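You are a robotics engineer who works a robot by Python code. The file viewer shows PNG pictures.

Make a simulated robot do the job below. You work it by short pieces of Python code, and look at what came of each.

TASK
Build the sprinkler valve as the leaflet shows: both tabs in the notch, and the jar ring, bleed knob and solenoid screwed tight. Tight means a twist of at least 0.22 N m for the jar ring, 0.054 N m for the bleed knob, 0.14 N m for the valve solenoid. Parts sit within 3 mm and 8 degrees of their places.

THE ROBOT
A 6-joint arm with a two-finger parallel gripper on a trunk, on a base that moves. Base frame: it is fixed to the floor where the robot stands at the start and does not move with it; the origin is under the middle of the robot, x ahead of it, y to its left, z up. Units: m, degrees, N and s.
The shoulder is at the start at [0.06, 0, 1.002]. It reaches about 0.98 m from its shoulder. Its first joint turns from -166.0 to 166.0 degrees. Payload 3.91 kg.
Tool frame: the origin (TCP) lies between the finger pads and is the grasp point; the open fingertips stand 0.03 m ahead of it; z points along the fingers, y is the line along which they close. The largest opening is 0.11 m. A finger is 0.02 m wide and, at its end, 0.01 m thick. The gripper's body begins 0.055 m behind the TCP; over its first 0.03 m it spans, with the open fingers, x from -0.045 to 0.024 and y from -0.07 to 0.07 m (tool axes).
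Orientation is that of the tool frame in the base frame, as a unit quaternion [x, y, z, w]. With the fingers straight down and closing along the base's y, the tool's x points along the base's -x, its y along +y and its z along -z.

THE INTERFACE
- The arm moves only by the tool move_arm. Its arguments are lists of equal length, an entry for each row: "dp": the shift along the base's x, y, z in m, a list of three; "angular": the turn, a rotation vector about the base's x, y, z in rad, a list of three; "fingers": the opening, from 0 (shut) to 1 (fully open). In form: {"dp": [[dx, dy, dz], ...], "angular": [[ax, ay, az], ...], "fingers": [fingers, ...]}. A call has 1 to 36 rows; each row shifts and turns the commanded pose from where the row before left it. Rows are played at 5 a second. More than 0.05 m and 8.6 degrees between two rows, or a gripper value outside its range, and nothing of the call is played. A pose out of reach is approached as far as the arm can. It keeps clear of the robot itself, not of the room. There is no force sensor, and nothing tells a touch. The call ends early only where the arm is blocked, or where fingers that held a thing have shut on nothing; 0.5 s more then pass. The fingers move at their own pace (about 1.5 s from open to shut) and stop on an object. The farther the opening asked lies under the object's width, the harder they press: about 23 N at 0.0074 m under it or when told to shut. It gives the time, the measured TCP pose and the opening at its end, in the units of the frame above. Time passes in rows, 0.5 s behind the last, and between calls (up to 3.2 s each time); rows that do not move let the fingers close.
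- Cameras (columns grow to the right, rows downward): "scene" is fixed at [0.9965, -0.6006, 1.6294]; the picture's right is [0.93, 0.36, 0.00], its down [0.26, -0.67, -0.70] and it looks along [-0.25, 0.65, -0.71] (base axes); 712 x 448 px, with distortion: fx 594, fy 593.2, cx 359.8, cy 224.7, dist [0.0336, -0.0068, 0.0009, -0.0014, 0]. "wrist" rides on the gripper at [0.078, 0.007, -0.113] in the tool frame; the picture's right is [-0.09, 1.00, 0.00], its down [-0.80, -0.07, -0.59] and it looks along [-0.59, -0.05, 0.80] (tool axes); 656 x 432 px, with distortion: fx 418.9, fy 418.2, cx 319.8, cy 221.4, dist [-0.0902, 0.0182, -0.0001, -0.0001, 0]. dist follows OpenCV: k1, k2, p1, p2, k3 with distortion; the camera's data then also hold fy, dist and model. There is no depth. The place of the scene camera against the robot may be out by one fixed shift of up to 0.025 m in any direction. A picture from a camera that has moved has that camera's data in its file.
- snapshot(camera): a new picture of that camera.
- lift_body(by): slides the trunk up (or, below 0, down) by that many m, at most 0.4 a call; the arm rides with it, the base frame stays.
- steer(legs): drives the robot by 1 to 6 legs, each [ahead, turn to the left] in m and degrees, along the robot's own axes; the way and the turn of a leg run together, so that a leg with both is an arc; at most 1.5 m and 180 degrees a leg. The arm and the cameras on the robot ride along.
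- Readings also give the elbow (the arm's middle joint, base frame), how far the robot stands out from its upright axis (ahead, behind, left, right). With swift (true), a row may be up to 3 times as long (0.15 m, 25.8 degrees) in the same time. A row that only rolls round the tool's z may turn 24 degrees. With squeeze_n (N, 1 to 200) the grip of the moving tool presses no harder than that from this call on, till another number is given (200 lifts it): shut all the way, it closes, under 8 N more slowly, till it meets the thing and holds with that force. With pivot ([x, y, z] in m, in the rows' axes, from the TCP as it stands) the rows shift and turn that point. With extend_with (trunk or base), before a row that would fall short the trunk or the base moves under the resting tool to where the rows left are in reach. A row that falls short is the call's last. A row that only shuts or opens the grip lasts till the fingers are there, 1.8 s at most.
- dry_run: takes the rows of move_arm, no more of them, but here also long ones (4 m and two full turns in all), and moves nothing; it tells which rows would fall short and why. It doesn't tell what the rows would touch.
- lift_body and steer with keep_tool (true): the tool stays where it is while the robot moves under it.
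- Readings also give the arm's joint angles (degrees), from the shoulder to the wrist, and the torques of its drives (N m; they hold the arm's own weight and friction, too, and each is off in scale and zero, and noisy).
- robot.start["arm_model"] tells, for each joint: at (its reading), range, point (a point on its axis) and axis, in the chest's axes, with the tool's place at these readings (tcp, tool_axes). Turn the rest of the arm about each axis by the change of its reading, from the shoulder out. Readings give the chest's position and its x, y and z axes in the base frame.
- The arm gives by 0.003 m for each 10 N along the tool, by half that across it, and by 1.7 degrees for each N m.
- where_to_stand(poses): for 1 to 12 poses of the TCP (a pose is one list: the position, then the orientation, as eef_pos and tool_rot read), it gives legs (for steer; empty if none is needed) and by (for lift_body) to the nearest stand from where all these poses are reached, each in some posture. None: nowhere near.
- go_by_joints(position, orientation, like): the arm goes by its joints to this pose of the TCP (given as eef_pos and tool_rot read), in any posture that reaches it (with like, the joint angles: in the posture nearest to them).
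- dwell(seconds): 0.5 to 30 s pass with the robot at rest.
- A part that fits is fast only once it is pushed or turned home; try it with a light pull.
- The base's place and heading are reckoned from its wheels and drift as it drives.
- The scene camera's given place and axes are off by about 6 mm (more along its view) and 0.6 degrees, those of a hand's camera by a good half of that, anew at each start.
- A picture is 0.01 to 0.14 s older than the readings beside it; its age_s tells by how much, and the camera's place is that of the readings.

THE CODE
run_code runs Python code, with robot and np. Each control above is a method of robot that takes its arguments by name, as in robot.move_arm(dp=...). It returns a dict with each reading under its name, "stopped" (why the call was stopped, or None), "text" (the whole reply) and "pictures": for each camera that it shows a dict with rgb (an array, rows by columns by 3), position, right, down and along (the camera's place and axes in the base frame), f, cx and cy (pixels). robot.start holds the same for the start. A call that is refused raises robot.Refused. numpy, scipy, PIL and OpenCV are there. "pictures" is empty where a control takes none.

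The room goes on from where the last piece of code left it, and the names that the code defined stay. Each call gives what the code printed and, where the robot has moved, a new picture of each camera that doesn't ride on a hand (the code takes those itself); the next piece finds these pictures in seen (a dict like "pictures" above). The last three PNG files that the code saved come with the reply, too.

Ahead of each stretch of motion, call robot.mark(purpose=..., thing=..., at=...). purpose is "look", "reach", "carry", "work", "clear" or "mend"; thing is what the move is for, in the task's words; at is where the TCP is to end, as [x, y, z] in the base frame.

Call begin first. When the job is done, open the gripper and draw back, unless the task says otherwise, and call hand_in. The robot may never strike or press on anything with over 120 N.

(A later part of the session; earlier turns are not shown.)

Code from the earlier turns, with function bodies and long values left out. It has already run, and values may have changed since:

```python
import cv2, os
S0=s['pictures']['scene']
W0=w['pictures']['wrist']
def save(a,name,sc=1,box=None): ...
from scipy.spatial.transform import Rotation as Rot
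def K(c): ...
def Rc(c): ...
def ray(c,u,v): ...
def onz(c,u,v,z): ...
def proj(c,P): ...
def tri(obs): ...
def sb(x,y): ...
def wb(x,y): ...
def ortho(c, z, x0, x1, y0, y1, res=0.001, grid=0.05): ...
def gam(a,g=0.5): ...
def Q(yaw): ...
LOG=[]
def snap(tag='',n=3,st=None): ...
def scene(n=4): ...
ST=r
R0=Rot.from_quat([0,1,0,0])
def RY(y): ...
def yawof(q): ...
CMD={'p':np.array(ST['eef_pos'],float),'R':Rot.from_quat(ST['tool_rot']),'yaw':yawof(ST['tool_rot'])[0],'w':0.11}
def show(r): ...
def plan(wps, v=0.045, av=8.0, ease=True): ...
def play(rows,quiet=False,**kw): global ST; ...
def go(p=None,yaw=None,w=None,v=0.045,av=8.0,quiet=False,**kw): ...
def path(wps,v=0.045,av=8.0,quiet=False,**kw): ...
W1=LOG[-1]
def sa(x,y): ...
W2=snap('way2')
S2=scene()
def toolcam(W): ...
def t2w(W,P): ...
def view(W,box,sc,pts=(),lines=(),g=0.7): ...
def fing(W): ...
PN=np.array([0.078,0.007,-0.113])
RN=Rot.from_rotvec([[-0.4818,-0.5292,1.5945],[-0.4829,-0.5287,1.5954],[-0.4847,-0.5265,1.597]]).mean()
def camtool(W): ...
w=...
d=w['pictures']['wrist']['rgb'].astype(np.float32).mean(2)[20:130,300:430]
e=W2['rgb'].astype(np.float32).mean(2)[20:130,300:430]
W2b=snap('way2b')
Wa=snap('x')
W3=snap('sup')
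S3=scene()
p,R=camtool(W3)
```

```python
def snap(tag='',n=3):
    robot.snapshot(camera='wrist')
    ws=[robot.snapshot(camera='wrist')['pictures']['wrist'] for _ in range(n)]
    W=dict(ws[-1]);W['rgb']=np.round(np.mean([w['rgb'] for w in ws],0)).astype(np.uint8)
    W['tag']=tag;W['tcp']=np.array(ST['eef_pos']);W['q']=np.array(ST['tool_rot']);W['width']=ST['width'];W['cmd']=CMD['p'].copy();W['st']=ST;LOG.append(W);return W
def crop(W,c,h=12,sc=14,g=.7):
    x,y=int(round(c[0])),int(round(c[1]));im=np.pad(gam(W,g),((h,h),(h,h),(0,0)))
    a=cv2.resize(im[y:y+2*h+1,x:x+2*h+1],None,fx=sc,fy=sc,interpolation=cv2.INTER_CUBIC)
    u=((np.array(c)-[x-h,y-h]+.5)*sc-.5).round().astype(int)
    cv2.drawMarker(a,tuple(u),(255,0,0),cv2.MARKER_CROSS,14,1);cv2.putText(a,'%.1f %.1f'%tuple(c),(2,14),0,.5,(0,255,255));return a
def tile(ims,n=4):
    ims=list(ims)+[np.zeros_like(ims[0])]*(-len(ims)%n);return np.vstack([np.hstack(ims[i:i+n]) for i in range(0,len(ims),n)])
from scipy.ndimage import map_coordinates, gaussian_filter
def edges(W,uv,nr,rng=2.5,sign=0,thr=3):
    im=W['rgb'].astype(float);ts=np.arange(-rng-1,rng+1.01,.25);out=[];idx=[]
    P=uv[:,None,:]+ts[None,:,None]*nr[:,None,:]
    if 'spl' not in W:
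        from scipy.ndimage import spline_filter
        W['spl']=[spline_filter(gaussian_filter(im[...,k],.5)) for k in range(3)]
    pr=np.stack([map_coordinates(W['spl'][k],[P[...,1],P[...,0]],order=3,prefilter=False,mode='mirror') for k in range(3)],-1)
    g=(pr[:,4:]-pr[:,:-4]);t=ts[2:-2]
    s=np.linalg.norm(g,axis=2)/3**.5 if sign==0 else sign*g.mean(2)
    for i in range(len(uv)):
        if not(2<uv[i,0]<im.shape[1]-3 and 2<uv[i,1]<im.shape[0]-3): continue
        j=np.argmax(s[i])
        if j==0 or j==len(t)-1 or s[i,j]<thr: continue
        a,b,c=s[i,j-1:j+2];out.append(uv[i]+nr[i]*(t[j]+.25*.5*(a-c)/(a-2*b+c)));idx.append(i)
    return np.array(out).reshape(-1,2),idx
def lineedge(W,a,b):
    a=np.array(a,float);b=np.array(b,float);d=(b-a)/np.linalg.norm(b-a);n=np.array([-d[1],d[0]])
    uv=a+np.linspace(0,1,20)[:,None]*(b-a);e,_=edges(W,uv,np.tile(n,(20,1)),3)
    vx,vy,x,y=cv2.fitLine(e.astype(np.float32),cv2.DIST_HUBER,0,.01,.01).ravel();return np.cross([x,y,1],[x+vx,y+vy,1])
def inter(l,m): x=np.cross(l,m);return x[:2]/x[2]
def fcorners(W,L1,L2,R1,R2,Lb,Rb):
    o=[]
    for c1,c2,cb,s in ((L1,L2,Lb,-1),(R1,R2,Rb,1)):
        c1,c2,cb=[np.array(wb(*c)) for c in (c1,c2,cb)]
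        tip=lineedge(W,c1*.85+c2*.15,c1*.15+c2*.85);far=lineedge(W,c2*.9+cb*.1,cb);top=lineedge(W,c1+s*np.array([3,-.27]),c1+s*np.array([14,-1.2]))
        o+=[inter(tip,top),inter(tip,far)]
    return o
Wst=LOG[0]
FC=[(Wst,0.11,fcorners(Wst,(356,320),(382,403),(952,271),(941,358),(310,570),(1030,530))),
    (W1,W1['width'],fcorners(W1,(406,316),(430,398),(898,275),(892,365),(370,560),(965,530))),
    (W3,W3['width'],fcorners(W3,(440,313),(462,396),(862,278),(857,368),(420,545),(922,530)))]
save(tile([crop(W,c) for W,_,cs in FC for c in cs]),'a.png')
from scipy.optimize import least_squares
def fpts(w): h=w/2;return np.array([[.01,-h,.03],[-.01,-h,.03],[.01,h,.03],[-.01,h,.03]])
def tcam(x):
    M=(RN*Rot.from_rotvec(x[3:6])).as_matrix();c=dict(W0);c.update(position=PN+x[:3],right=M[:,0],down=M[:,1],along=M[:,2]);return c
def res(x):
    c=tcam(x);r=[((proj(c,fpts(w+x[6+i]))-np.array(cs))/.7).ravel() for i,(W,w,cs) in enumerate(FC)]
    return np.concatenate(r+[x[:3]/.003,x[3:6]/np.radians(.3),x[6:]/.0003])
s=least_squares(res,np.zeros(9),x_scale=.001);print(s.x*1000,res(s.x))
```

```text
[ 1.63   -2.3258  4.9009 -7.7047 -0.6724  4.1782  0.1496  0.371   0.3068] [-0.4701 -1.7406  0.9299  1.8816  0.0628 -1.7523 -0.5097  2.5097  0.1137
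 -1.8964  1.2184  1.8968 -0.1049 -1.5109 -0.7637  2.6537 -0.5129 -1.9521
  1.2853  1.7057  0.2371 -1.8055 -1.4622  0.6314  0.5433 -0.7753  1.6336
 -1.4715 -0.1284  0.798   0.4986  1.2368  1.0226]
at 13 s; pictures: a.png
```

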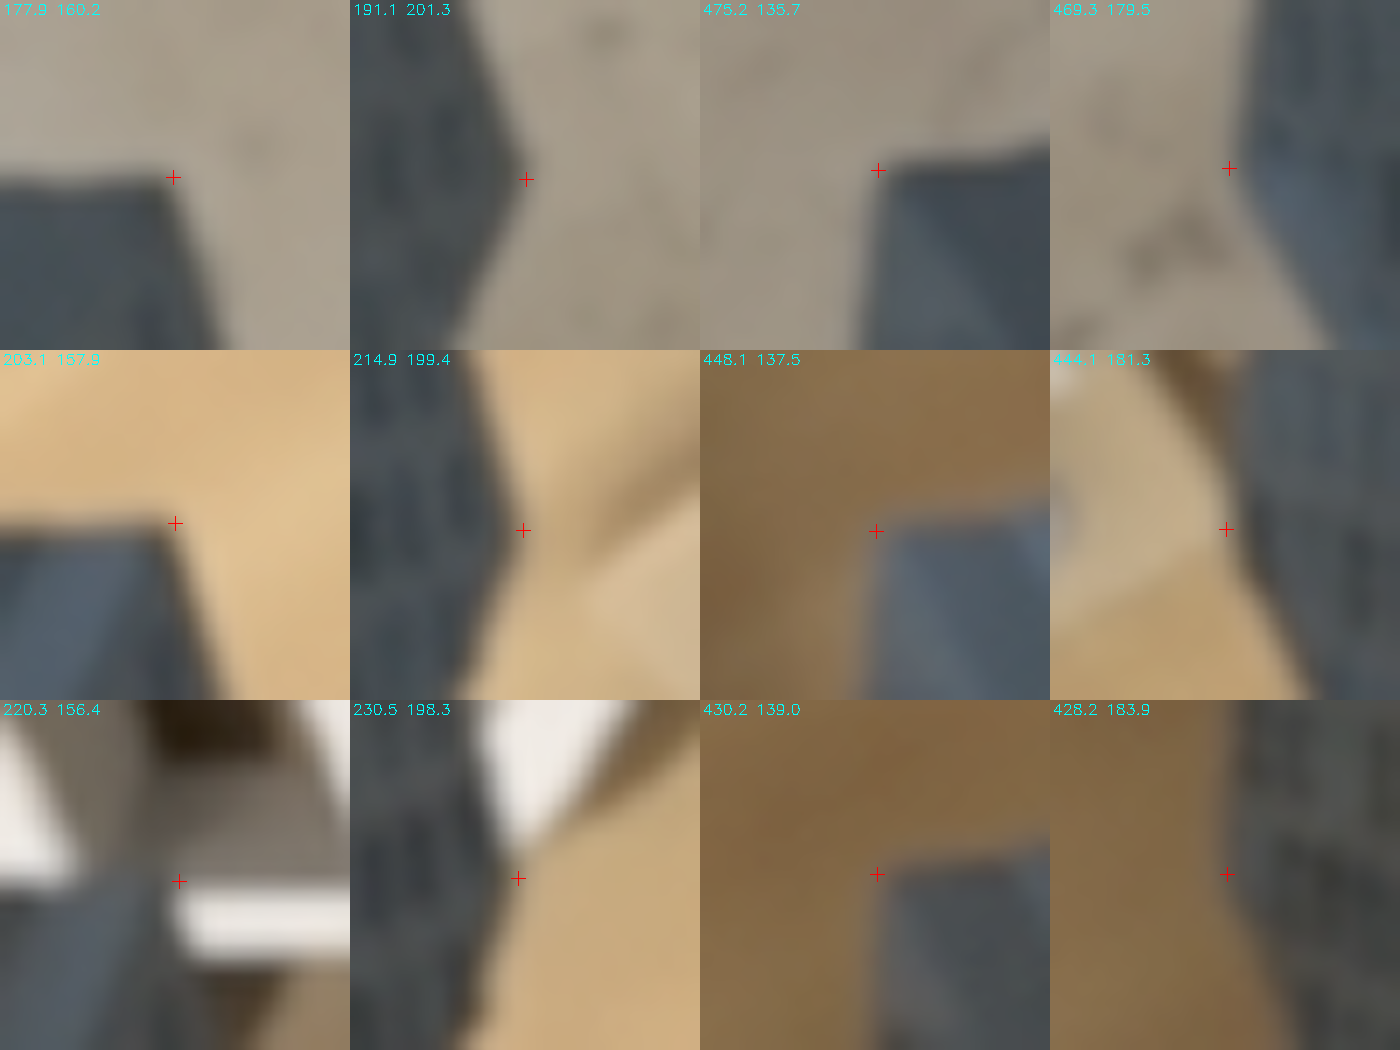

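```python
G={}; PRI={}; VIEWS={}; PO=[]; CO={}; CIRC={}
def par(n,v,s=None):
    G[n]=float(v)
    if s: PRI[n]=(float(v),s)
for i,(v,sg) in enumerate(zip([0]*6,[.003]*3+[np.radians(.3)]*3)): par('he%d'%i,v,sg)
for i in range(6): G['he%d'%i]=s.x[i]
for i,sg in enumerate([.02]*3+[np.radians(.8)]*3): par('sc%d'%i,0,sg)
par('fw',0.0095,0.001);par('fgap',0,0.0004);par('fz',0.03,0.0015)
def vec(g,p,n): return np.array([g[p+str(i)] for i in range(n)])
def addview(n,W):
    p,R=camtool(W);W['p0']=(p+W['tcp'])/2;W['R0']=Rot.concatenate([R,Rot.from_quat(W['q'])]).mean();W['n']=n;VIEWS[n]=W
    for i,sg in enumerate([.0005]*3+[np.radians(.06)]*3): par('v%s_%d'%(n,i),0,sg)
def tool(W,g=None):
    g=g or G;x=vec(g,'v%s_'%W['n'],6);return W['p0']+x[:3],Rot.from_rotvec(x[3:])*W['R0']
def cam(W,g=None):
    g=g or G;c=dict(W)
    if 'n' in W:
        p,R=tool(W,g);h=vec(g,'he',6);M=(R*RN*Rot.from_rotvec(h[3:])).as_matrix();pos=p+R.apply(PN+h[:3])
    else:
        x=vec(g,'sc',6);M=Rot.from_rotvec(x[3:]).as_matrix()@Rc(S0);pos=S0['position']+x[:3]
    c.update(position=pos,right=M[:,0],down=M[:,1],along=M[:,2]);return c
def circ(c,a0=0,a1=360,n=72):
    a=np.radians(np.linspace(a0,a1,n));return np.c_[c[0]+c[3]*np.cos(a),c[1]+c[3]*np.sin(a),np.full(n,c[2])]
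def backp(c,uv,z):
    p=cv2.undistortPoints(np.array(uv,float).reshape(-1,1,2),K(c),np.array(c['dist']))[:,0];d=np.c_[p,np.ones(len(p))]@Rc(c).T
    return c['position']+d*((z-c['position'][2])/d[:,2])[:,None]
def cedge(W,name,arcs=((0,360),),sign=0,rng=2.5,thr=3,sig=.35):
    c=cam(W);C=CIRC[name](G);E=[]
    for a0,a1 in arcs:
        n=max(4,int((a1-a0)/6));uv=proj(c,circ(C,a0,a1,n));t=proj(c,circ(C,a0+.5,a1+.5,n))-uv;nr=np.c_[t[:,1],-t[:,0]];nr/=np.linalg.norm(nr,axis=1)[:,None]
        o=proj(c,circ([*C[:3],C[3]*1.02],a0,a1,n))-uv;nr*=np.sign((nr*o).sum(1))[:,None]
        E.append(edges(W,uv,nr,rng,sign,thr)[0])
    E=np.vstack(E)
    if len(E): CO[(id(W),name)]=(W,name,E,sig*max(1,(len(E)/10)**.5))
    return E
def cres(c,C,E):
    P=backp(c,E,C[2]);d=P[:,:2]-C[:2];r=np.linalg.norm(d,axis=1)
    return (r-C[3])*c['f']/np.maximum(((P-c['position'])@c['along']),.05)*.9
def resid(g,detail=False):
    cams={};out=[]
    def cc(W):
        if id(W) not in cams: cams[id(W)]=cam(W,g)
        return cams[id(W)]
    c=tcam(vec(g,'he',6))
    for W,w,cs in FC:
        h=(w+g['fgap'])/2;f=g['fw'];z=g['fz'];out.append(('fing',.8,(proj(c,[[f,-h,z],[-f,-h,z],[f,h,z],[-f,h,z]])-np.array(cs)).ravel()))
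    for W,n,uv,sg in PO: out.append(((W.get('n','S'),n),sg,proj(cc(W),vec(g,n,3))[0]-uv))
    for W,n,E,sg in CO.values(): out.append(((W.get('n','S'),n),sg,cres(cc(W),np.array(CIRC[n](g)),E)))
    if detail: return out
    def rob(r): return np.sign(r)*np.sqrt(2*.5**2*(np.sqrt(1+(r/.5)**2)-1)+1e-18)
    return np.concatenate([rob(r)/sg for _,sg,r in out]+[[(g[n]-v)/sg for n,(v,sg) in PRI.items()]])
SD={}
def solve(keys=None,verbose=False):
    keys=list(keys or G)
    def f(x): g=dict(G);g.update(zip(keys,x*.001));return resid(g)
    x=np.array([G[k] for k in keys])*1000
    for it in range(12):
        r=f(x);J=np.array([(f(x+np.eye(len(x))[i]*.003)-r)/.003 for i in range(len(x))]).T
        Hh=J.T@J+1e-6*np.eye(len(x));dx=-np.linalg.solve(Hh,J.T@r)
        cs=[(f(x+a*dx)**2).sum() for a in (1,.7,.5,.25,0)];a=(1,.7,.5,.25,0)[int(np.argmin(cs))];x=x+a*dx
        if np.abs(a*dx).max()<.02: break
    G.update(zip(keys,x*.001));SD.update(zip(keys,np.sqrt(np.diag(np.linalg.inv(Hh)))))
    if verbose: print(' '.join('%s:%.2f(%d)'%(n,np.sqrt((r**2).mean()),len(r)) for n,_,r in resid(G,True)))
def pg(*pre): print(' '.join('%s=%.1f(%.1f)'%(k,G[k]*1000,SD.get(k,0)) for k in G if k.startswith(pre)))
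def pt(n,obs,sg=.4):
    if n+'0' not in G:
        p,_=tri([(cam(W),*uv) for W,uv in obs if 'n' in W])
        for i in range(3): par(n+str(i),p[i],.03)
    for W,uv in obs: PO.append((W,n,np.array(uv,float),sg))
def blob(W,uv,h=7):
    x,y=int(round(uv[0])),int(round(uv[1]));a=W['rgb'][y-h:y+h+1,x-h:x+h+1].astype(float);m=a[...,2]/a[...,0]
    b=np.median(np.r_[m[0],m[-1],m[:,0],m[:,-1]]);m=np.clip((m-b)/(m.max()-b)-.35,0,.4);Y,X=np.mgrid[-h:h+1,-h:h+1]
    return np.array([x+(m*X).sum()/m.sum(),y+(m*Y).sum()/m.sum()])
W2=W2b
addview('1',W1);addview('2',W2);addview('3',W3)
B=lambda W,uv,h=8:(W,blob(W,uv,h))
pt('pA',[B(W1,wb(754,217)),B(W2,wb(317,275)),B(W3,wb(126,417),11),B(S0,sa(105,512),5)])
pt('pB',[B(W1,wb(471,411)),B(W2,wb(91,480)),B(S0,sa(835,1097),5)])
pt('pC',[B(W1,wb(857,364),6),B(W2,wb(482,429))])
pt('pD',[(W1,wb(905,48)),(W2,wb(426,83)),(W3,wb(229,190)),(S0,(205+988/9-.5,235+745/9-.5))],.8)
save(tile([crop(W,uv,10,12) for W,n,uv,_ in PO],5),'a.png')
solve()
for n,v in dict(b_x=.880,b_y=-.087,b_zr=.915,b_ro=.0405,b_ri=.037,b_zl=.907,b_rl=.032,b_zf=.895,b_zs=.907,b_rso=.0125,b_rsi=.009,s_x=.7024,s_y=.003,s_z=.838,s_ro=.031,s_ri=.027,s_ho=.0165,s_hi=.0135,s_x2=.74,s_y2=-.057).items(): par(n,v,.02)
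p=tri([(cam(W1),260+576/8-.5,160+657/8-.5),(cam(W2),*wb(199,572)),(cam(S0),*sa(651,385))])[0];print(p);G.update(b_x=p[0],b_y=p[1],b_zs=p[2],b_zl=p[2],b_zr=p[2]+.008,b_zf=p[2]-.010)
p=tri([(cam(W1),*wb(1132,116)),(cam(W2),*wb(727,151))])[0];print(p);G.update(s_x=p[0],s_y=p[1],s_z=p[2])
p=onz(cam(W3),*wb(362,320),p[2]);G.update(s_x2=p[0],s_y2=p[1])
def defc(n,*k): CIRC[n]=lambda g,k=k:[g[x] for x in k]
for n,z,r in [('rimo','zr','ro'),('rimi','zr','ri'),('ledo','zl','ri'),('ledi','zl','rl'),('flo','zf','rl'),('seato','zs','rso'),('seati','zs','rsi'),('seatb','zf','rso')]: defc(n,'b_x','b_y','b_'+z,'b_'+r)
for r in ('ro','ri','ho','hi'): defc('s'+r,'s_x','s_y','s_z','s_'+r);defc('t'+r,'s_x2','s_y2','s_z','s_'+r)
def cview(W,names,sc=6,m=12,g=.55):
    c=cam(W);L=[circ(CIRC[n](G)) for n in names];uv=np.vstack([proj(c,l) for l in L]);h,w=W['rgb'].shape[:2]
    box=np.r_[np.maximum(uv.min(0)-m,0),np.minimum(uv.max(0)+m,[w,h])].astype(int);a=view(c,box,sc,lines=L,g=g)
    for n in names:
        if (id(W),n) in CO:
            for u in (CO[(id(W),n)][2]-box[:2]+.5)*sc-.5: cv2.circle(a,tuple(np.round(u).astype(int)),2,(255,128,0),-1)
    return a
def hs(*ims):
    h=max(i.shape[0] for i in ims);return np.hstack([np.pad(i,((0,h-i.shape[0]),(0,4),(0,0))) for i in ims])
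BN=['rimo','rimi','ledo','ledi','flo','seato','seati','seatb']
save(hs(cview(W1,BN),cview(S0,BN,9)),'b.png')
SN=['sro','sri','sho','shi'];TN=['tro','tri','tho','thi']
save(hs(cview(W1,SN,4),cview(W2,SN,4),cview(W3,TN,4)),'c.png')
pg('he','sc','f','p')
```

```text
[ 0.8865 -0.0889  0.9065]
[0.7037 0.0017 0.8387]
he0=0.3(0.7) he1=-2.4(0.8) he2=3.7(1.4) he3=-0.2(4.1) he4=-0.9(4.3) he5=4.0(1.8) sc0=1.9(10.3) sc1=6.7(10.0) sc2=-2.6(10.3) sc3=4.7(11.7) sc4=5.0(10.8) sc5=-15.1(7.2) fw=9.3(0.1) fgap=0.2(0.4) fz=29.1(1.3) pA0=804.3(0.9) pA1=-95.5(0.7) pA2=840.5(1.7) pB0=938.2(1.4) pB1=-153.0(1.0) pB2=840.7(2.1) pC0=835.9(1.2) pC1=-21.9(0.8) pC2=840.1(2.0) pD0=728.8(0.8) pD1=-85.2(0.6) pD2=842.2(1.9)
at 13 s; pictures: a.png, b.png, c.png
```

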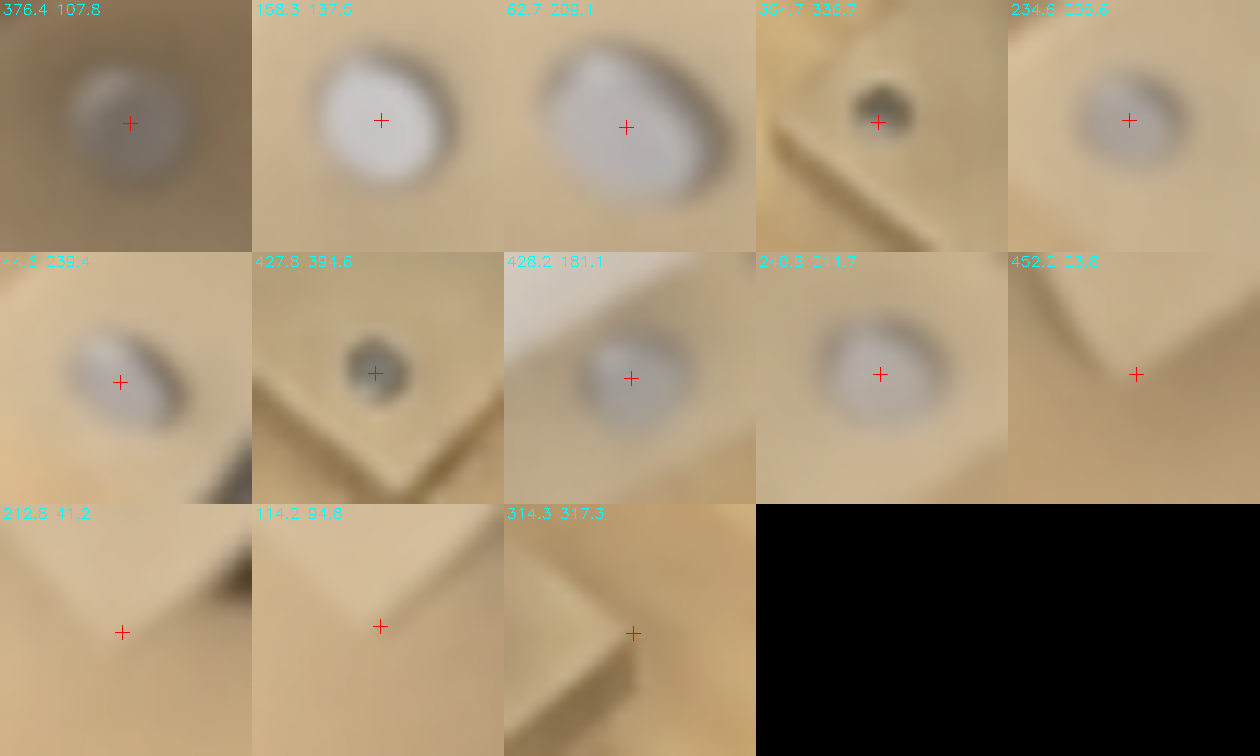

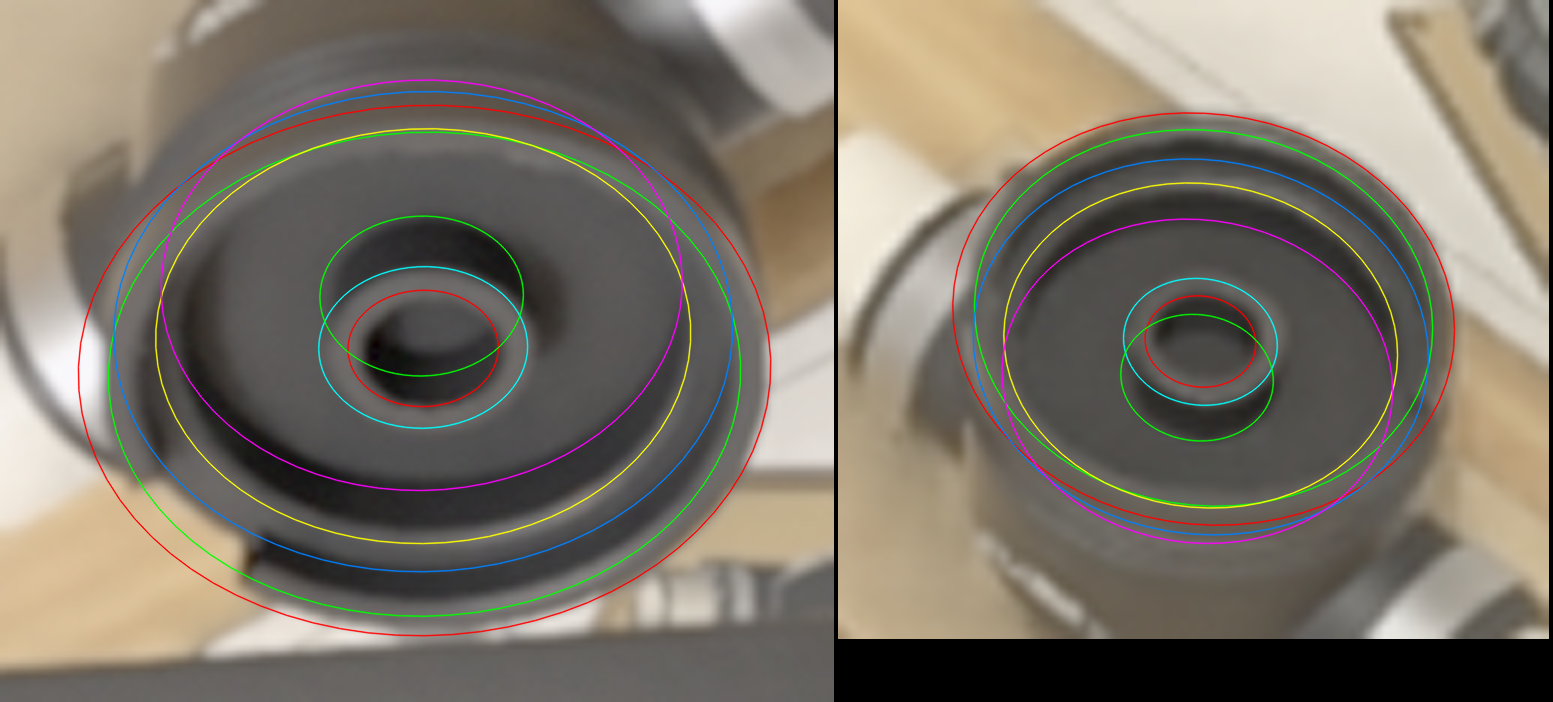

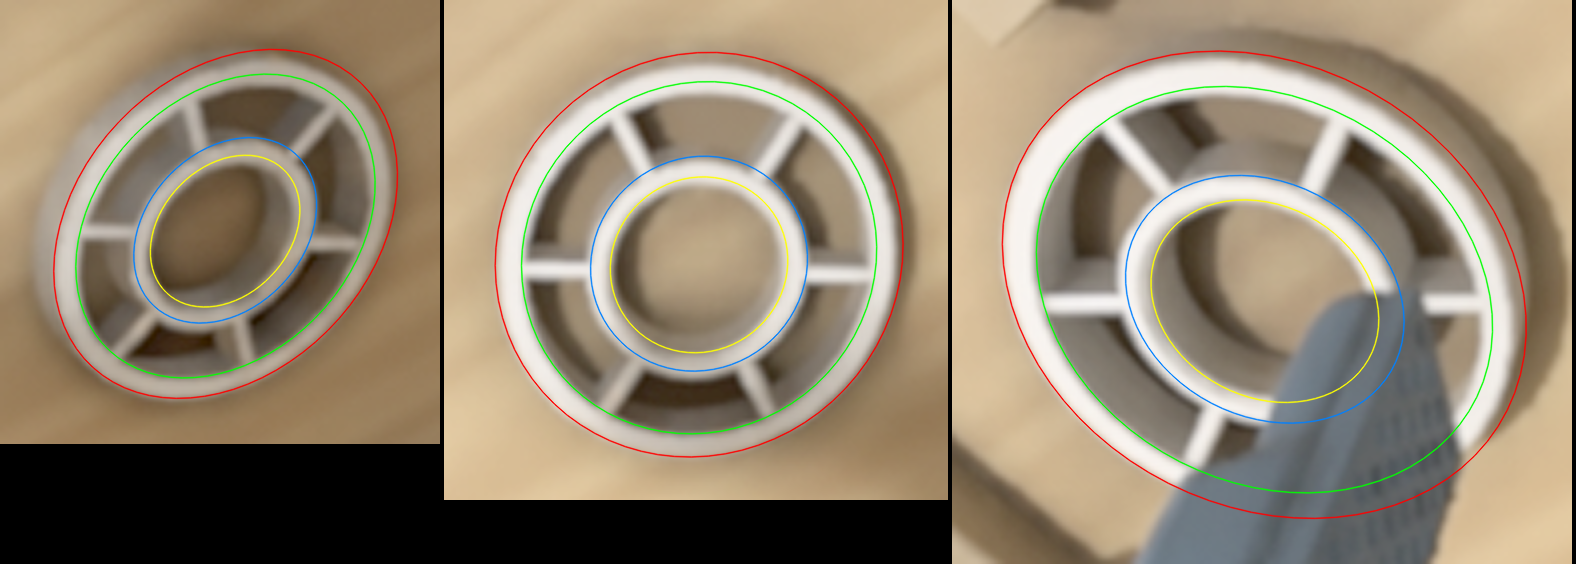

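```python
PO[:]=[o for o in PO if o[1]!='pD']
PO[3]=(S0,'pA',np.array([355.0,335.9]),.4)
G.update(b_ro=.0385,b_ri=.035,b_rl=.0305,b_rso=.012,b_rsi=.0085,s_ro=.030,s_ri=.026,b_y=G['b_y']+.001,b_x=G['b_x']-.0005)
def bodyedges(W,far,rng,rim=None):
    fa=[(max(far-55,2),far+55)]
    cedge(W,'rimi',fa,1,rng);cedge(W,'ledo',fa,-1,rng,2);cedge(W,'ledi',fa,1,rng);cedge(W,'flo',[(far-55,far+55)],-1,rng,2)
    cedge(W,'seato',sign=-1,rng=rng,thr=2);cedge(W,'seati',sign=1,rng=rng,thr=2);cedge(W,'seatb',[(far+130,far+230)],1,rng,2)
    if rim: cedge(W,'rimo',rim,1,rng)
def supedges(W,p,rng,arcs=((0,360),)):
    for n,sg in (('ro',-1),('ri',1),('ho',-1),('hi',1)): cedge(W,p+n,arcs,sg,rng,6)
for rng in (2.5,1.5):
    bodyedges(W1,37,rng,[(5,25),(105,125)]);bodyedges(S0,102,rng*.7,[(60,130)])
    cedge(W2,'seati',[(-100,20)],1,rng);cedge(W2,'rimo',[(-95,-50)],1,rng)
    supedges(W1,'s',rng);supedges(W2,'s',rng);supedges(S0,'s',rng*.7);supedges(W3,'t',rng,[(130,360)]);supedges(S3,'t',rng*.7)
    solve(verbose=rng<2)
pg('he','sc','f','p','b_','s_','v')
save(hs(cview(W1,BN),cview(S0,BN,9)),'b.png')
save(hs(cview(W1,SN,4),cview(W2,SN,4),cview(W3,TN,4)),'c.png')
```

```text
fing:0.23(8) fing:0.29(8) fing:0.49(8) ('1', 'pA'):0.33(2) ('2', 'pA'):0.21(2) ('3', 'pA'):0.11(2) ('S', 'pA'):0.18(2) ('1', 'pB'):0.11(2) ('2', 'pB'):0.07(2) ('S', 'pB'):0.06(2) ('1', 'pC'):0.21(2) ('2', 'pC'):0.18(2) ('1', 'rimi'):0.27(15) ('1', 'ledo'):0.46(10) ('1', 'ledi'):0.17(15) ('1', 'flo'):0.17(18) ('1', 'seato'):0.30(60) ('1', 'seati'):0.19(60) ('1', 'seatb'):0.13(16) ('1', 'rimo'):0.23(8) ('S', 'rimi'):0.20(18) ('S', 'ledo'):0.86(18) ('S', 'ledi'):0.14(18) ('S', 'flo'):0.11(18) ('S', 'seato'):0.28(60) ('S', 'seati'):0.13(60) ('S', 'seatb'):0.10(16) ('S', 'rimo'):0.12(10) ('2', 'seati'):1.13(18) ('2', 'rimo'):0.04(7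) ('1', 'sro'):0.19(60) ('1', 'sri'):0.28(59) ('1', 'sho'):0.38(60) ('1', 'shi'):0.48(60) ('2', 'sro'):0.18(60) ('2', 'sri'):0.29(60) ('2', 'sho'):0.34(59) ('2', 'shi'):0.46(60) ('S', 'sro'):0.16(60) ('S', 'sri'):0.15(60) ('S', 'sho'):0.21(60) ('S', 'shi'):0.20(60) ('3', 'tro'):0.17(37) ('3', 'tri'):0.39(36) ('3', 'tho'):0.38(36) ('3', 'thi'):0.72(35) ('S', 'tro'):0.16(60) ('S', 'tri'):0.18(60) ('S', 'tho'):0.13(60) ('S', 'thi'):0.19(60)
he0=0.6(0.5) he1=-2.6(0.4) he2=3.8(1.4) he3=-2.1(2.6) he4=0.6(2.1) he5=3.8(1.6) sc0=3.2(3.6) sc1=11.3(3.7) sc2=-5.1(4.3) sc3=2.4(4.8) sc4=5.0(3.9) sc5=-11.4(3.2) fw=9.4(0.1) fgap=0.2(0.4) fz=29.0(1.3) v1_0=0.0(0.4) v1_1=-0.2(0.4) v1_2=-0.0(0.4) v1_3=0.4(1.0) v1_4=0.0(1.0) v1_5=-0.5(0.9) v2_0=-0.1(0.3) v2_1=0.1(0.3) v2_2=-0.1(0.4) v2_3=-0.3(1.0) v2_4=-0.0(1.0) v2_5=0.7(0.9) v3_0=0.2(0.4) v3_1=0.2(0.4) v3_2=0.2(0.4) v3_3=0.1(1.0) v3_4=-0.0(1.0) v3_5=-0.1(1.0) pA0=804.5(0.7) pA1=-95.1(0.5) pA2=840.8(1.7) pB0=938.3(1.2) pB1=-152.5(0.7) pB2=841.1(1.8) pC0=836.0(0.9) pC1=-21.6(0.7) pC2=840.5(1.9) pD0=729.1(30.0) pD1=-85.1(30.0) pD2=841.4(30.0) b_x=887.1(0.9) b_y=-87.1(0.5) b_zr=914.2(1.6) b_ro=39.0(0.2) b_ri=33.7(0.2) b_zl=904.6(1.6) b_rl=30.6(0.2) b_zf=894.9(1.6) b_zs=905.7(1.6) b_rso=12.4(0.1) b_rsi=8.5(0.1) s_x=704.7(0.5) s_y=1.9(0.5) s_z=839.3(1.7) s_ro=30.0(0.1) s_ri=26.3(0.1) s_ho=16.6(0.1) s_hi=13.2(0.1) s_x2=747.6(0.6) s_y2=-49.8(0.4)
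at 13 s; pictures: b.png, c.png
```

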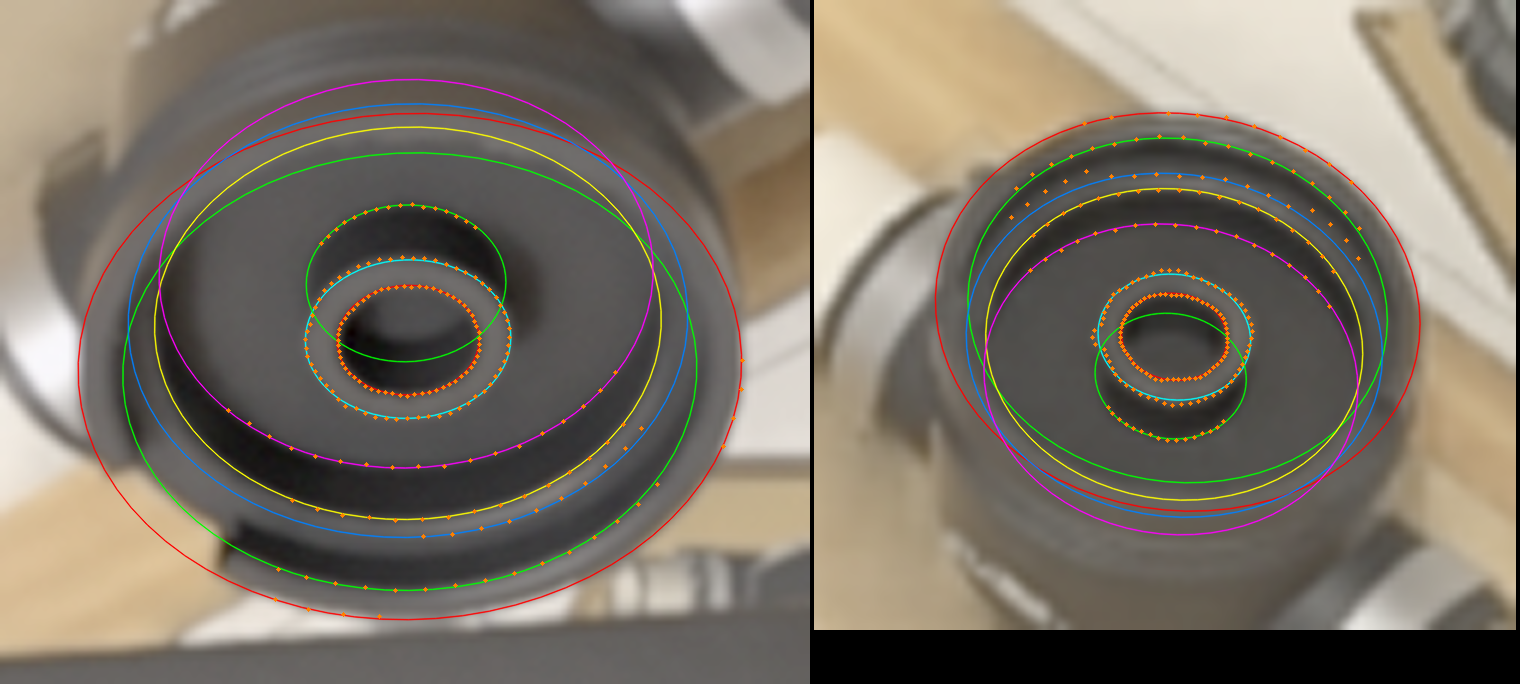

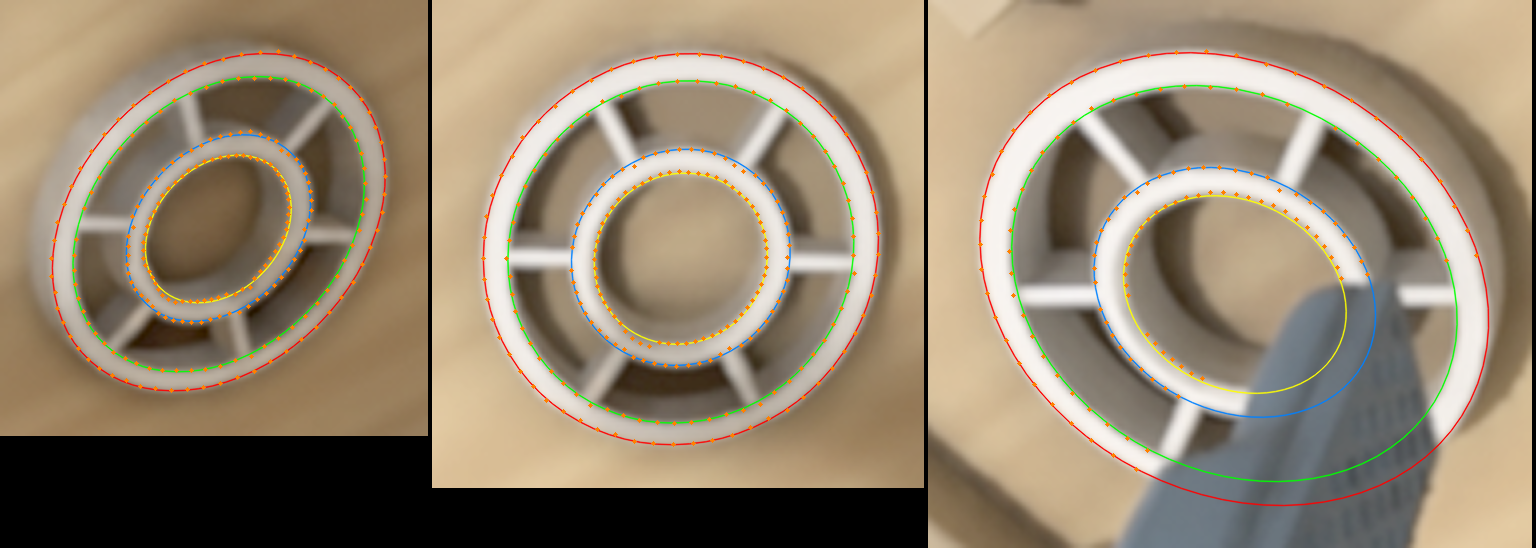

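```python
for k in [(id(S0),'ledo'),(id(W1),'ledo'),(id(W2),'seati')]: CO.pop(k)
for i in range(3): G.pop('pD%d'%i);PRI.pop('pD%d'%i)
CMD['p']=CMD['p']+[0.0002,0.0012,-0.0005]; CMD['R']=Rot.from_euler('ZYX',[34.72,.12,-.2],degrees=True)*R0
robot.mark(purpose='reach',thing='support ring',at=[0.7476,-0.0498,0.865])
r=go([0.7476,-0.0498,0.882],35,0.074)
W4=snap('sup2');addview('4',W4);print(tool(W4)[0],yawof(tool(W4)[1].as_quat()))
save(gam(W4,.8),'a.png',2);save(cview(W4,TN,5),'b.png')
```

```text
t 14.2 p [0.7467, -0.0497, 0.8824] cmd [ 0.7476 -0.0498  0.882 ] ypr [35.38  0.    0.  ] cy 35.0 w 0.074 stop None
   j [-75.7, 27.3, 0.0, 111.4, 0.2, 41.2, 15.5] tq [-0.75, -19.24, -0.12, -6.57, 0.01, 0.07, 0.07]
[ 0.747  -0.0505  0.8821] [35.3499  0.0634  0.0734]
at 14 s; pictures: scene, a.png, b.png
```

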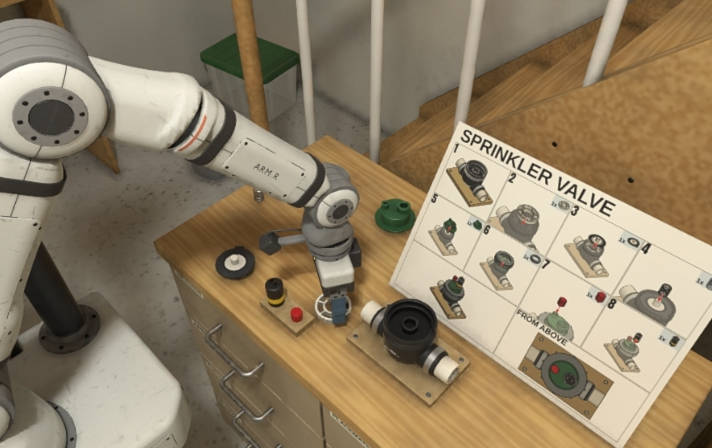

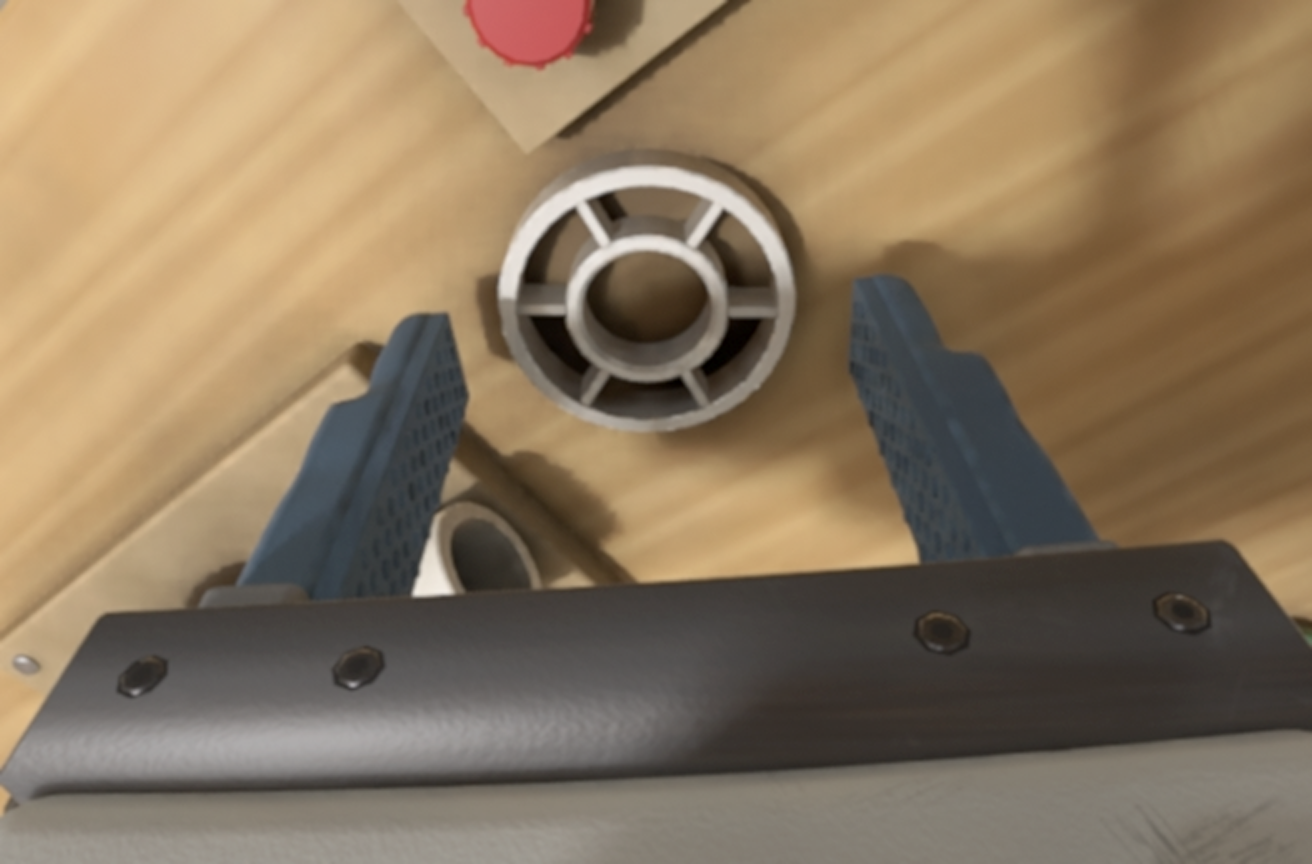

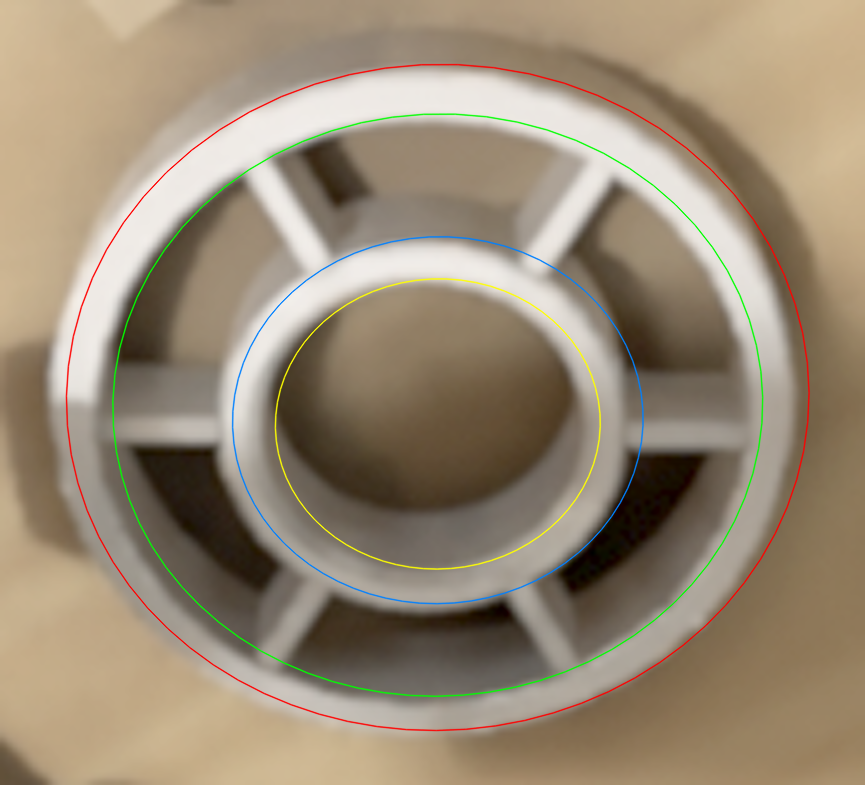

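```python
def addview(n,W):
    p,R=camtool(W);W['p0']=(p+W['tcp'])/2;W['R0']=Rot.concatenate([R,Rot.from_quat(W['q'])]).mean();W['n']=n;VIEWS[n]=W
    for i,sg in enumerate([.0006]*3+[np.radians(.08)]*3): par('v%s_%d'%(n,i),0,sg)
for n,W in list(VIEWS.items()): addview(n,W)
FC.append((W4,W4['width'],fcorners(W4,(447,312),(469,396),(854,279),(849,368),(428,545),(914,530))))
pt('pB',[B(W4,wb(25,664),8)],.6)
par('s_zb',.829,.01);defc('thb','s_x2','s_y2','s_zb','s_hi');defc('trb','s_x2','s_y2','s_zb','s_ro');defc('thob','s_x2','s_y2','s_zb','s_ho')
supedges(W4,'t',4.5);solve();supedges(W4,'t',1.5);cedge(W4,'thb',[(-10,80)],0,3);cedge(W4,'trb',[(200,260)],0,3,2);cedge(W4,'thob',[(198,235)],0,3,2);solve(verbose=True)
pg('he','sc','f','p','b_','s_','v');print(tool(W4)[0],W4['tcp'],camtool(W4)[0])
save(cview(W4,TN+['thb','trb','thob'],5),'b.png')
AM=robot.start['arm_model']
def fk(st):
    R=Rot.identity();t=np.zeros(3)
    for a0,a,p,ax in zip(AM['at'],st['joint angles'],AM['point'],AM['axis']):
        Ri=Rot.from_rotvec(np.array(ax)*np.radians(a-a0));ti=np.array(p)-Ri.apply(p);t=t+R.apply(ti);R=R*Ri
    return np.array([0.3841,-0.4048,1.0014])+Rot.from_euler('z',np.arctan2(-.4182,.9083)).apply(R.apply(AM['tcp'])+t)
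print(fk(W4['st']),fk(W3['st']),tool(W3)[0]);print(ST['text'])
```

```text
fing:0.32(8) fing:0.30(8) fing:0.43(8) fing:0.55(8) ('1', 'pA'):0.23(2) ('2', 'pA'):0.09(2) ('3', 'pA'):0.07(2) ('S', 'pA'):0.09(2) ('1', 'pB'):0.13(2) ('2', 'pB'):0.16(2) ('S', 'pB'):0.12(2) ('1', 'pC'):0.09(2) ('2', 'pC'):0.08(2) ('4', 'pB'):0.21(2) ('1', 'rimi'):0.20(15) ('1', 'ledi'):0.10(15) ('1', 'flo'):0.15(18) ('1', 'seato'):0.30(60) ('1', 'seati'):0.18(60) ('1', 'seatb'):0.09(16) ('1', 'rimo'):0.16(8) ('S', 'rimi'):0.17(18) ('S', 'ledi'):0.11(18) ('S', 'flo'):0.08(18) ('S', 'seato'):0.26(60) ('S', 'seati'):0.12(60) ('S', 'seatb'):0.10(16) ('S', 'rimo'):0.13(10) ('2', 'rimo'):0.06(7) ('1', 'sro'):0.18(60) ('1', 'sri'):0.29(59) ('1', 'sho'):0.38(60) ('1', 'shi'):0.47(60) ('2', 'sro'):0.19(60) ('2', 'sri'):0.28(60) ('2', 'sho'):0.34(59) ('2', 'shi'):0.45(60) ('S', 'sro'):0.16(60) ('S', 'sri'):0.13(60) ('S', 'sho'):0.23(60) ('S', 'shi'):0.20(60) ('3', 'tro'):0.16(37) ('3', 'tri'):0.38(36) ('3', 'tho'):0.37(36) ('3', 'thi'):0.73(35) ('S', 'tro'):0.17(60) ('S', 'tri'):0.17(60) ('S', 'tho'):0.14(60) ('S', 'thi'):0.18(60) ('4', 'tro'):0.32(55) ('4', 'tri'):0.44(60) ('4', 'tho'):0.60(58) ('4', 'thi'):0.53(57) ('4', 'thb'):0.15(15) ('4', 'trb'):0.21(8) ('4', 'thob'):0.17(6)
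he0=0.4(0.5) he1=-2.4(0.4) he2=3.8(1.4) he3=-0.7(2.4) he4=-0.7(2.1) he5=3.6(1.5) sc0=3.3(3.7) sc1=11.7(3.8) sc2=-0.5(4.5) sc3=-1.2(5.0) sc4=4.6(3.9) sc5=-12.5(3.2) fw=9.4(0.1) fgap=0.2(0.4) fz=29.0(1.3) v1_0=0.2(0.5) v1_1=-0.1(0.5) v1_2=0.4(0.5) v1_3=-0.1(1.2) v1_4=-0.4(1.3) v1_5=0.0(1.1) v2_0=0.3(0.4) v2_1=-0.0(0.4) v2_2=-0.3(0.4) v2_3=0.4(1.3) v2_4=0.4(1.2) v2_5=0.5(1.1) v3_0=0.5(0.4) v3_1=-0.1(0.4) v3_2=0.3(0.4) v3_3=0.2(1.4) v3_4=-0.0(1.3) v3_5=-0.1(1.3) pA0=804.6(0.7) pA1=-95.5(0.4) pA2=840.8(1.6) pB0=938.9(1.2) pB1=-152.9(0.6) pB2=840.3(1.7) pC0=836.1(0.9) pC1=-22.0(0.7) pC2=840.3(1.8) b_x=887.6(0.9) b_y=-87.1(0.5) b_zr=913.4(1.6) b_ro=39.4(0.2) b_ri=34.3(0.3) b_zl=904.7(1.6) b_rl=30.4(0.2) b_zf=894.8(1.6) b_zs=905.5(1.6) b_rso=12.5(0.1) b_rsi=8.6(0.1) s_x=704.8(0.5) s_y=1.6(0.5) s_z=839.3(1.6) s_ro=30.0(0.1) s_ri=26.3(0.1) s_ho=16.6(0.1) s_hi=13.2(0.1) s_x2=747.8(0.5) s_y2=-50.2(0.4) v4_0=-0.6(0.4) v4_1=0.6(0.3) v4_2=-0.2(0.4) v4_3=-0.3(1.3) v4_4=0.0(1.3) v4_5=-0.3(1.2) s_zb=829.0(1.6)
[ 0.7464 -0.0499  0.8819] [ 0.7467 -0.0497  0.8824] [ 0.7473 -0.0512  0.8818]
Traceback (most recent call last):
  File "code18", line 18, in <module>
    print(fk(W4['st']),fk(W3['st']),tool(W3)[0]);print(ST['text'])
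                          ~~^^^^^^
KeyError: 'st'
at 14 s; pictures: b.png
```

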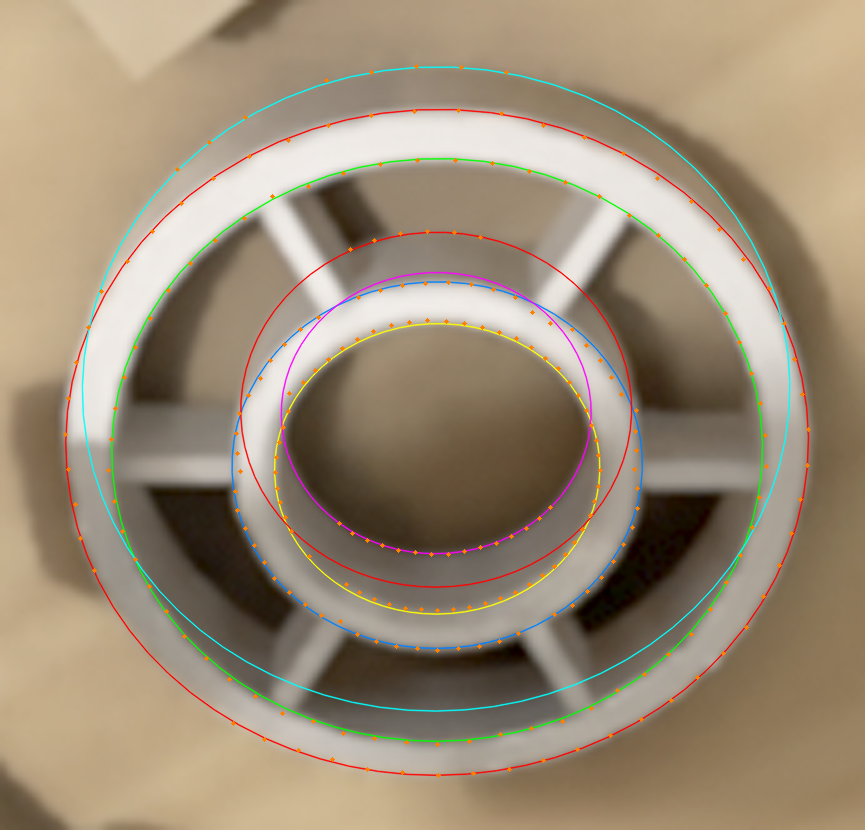

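```python
r=go([0.7483,-0.0502,0.8643],35,0.068,v=0.012)
def grip(w,**kw): return play(np.array([np.r_[CMD['p'],CMD['yaw'],w]]),**kw)
r=grip(0,squeeze_n=10)
W5=snap('sup3');addview('5',W5);print(tool(W5)[0],yawof(tool(W5)[1].as_quat()),fk(ST))
save(gam(W5,.8),'a.png',2);save(cview(W5,TN,5,30),'b.png')
```

```text
t 15.1 p [0.7479, -0.0501, 0.8647] cmd [ 0.7483 -0.0502  0.8643] ypr [35.38  0.    0.  ] cy 35.0 w 0.068 stop None
   j [-75.5, 29.2, 0.0, 111.8, 0.1, 39.0, 15.4] tq [-0.28, -19.77, -0.3, -5.71, 0.07, -0.07, 0.01]
t 16.3 p [0.748, -0.0499, 0.8651] cmd [ 0.7483 -0.0502  0.8643] ypr [35.38  0.03 -0.11] cy 35.0 w 0.0595 stop None
   j [-75.5, 29.2, 0.0, 111.7, 0.0, 39.0, 15.4] tq [-0.38, -19.22, -0.2, -6.2, 0.08, 0.02, 0.01]
[ 0.7481 -0.0498  0.8645] [35.3763  0.0531 -0.0546] [ 0.7491 -0.0495  0.864 ]
at 16 s; pictures: scene, a.png, b.png
```

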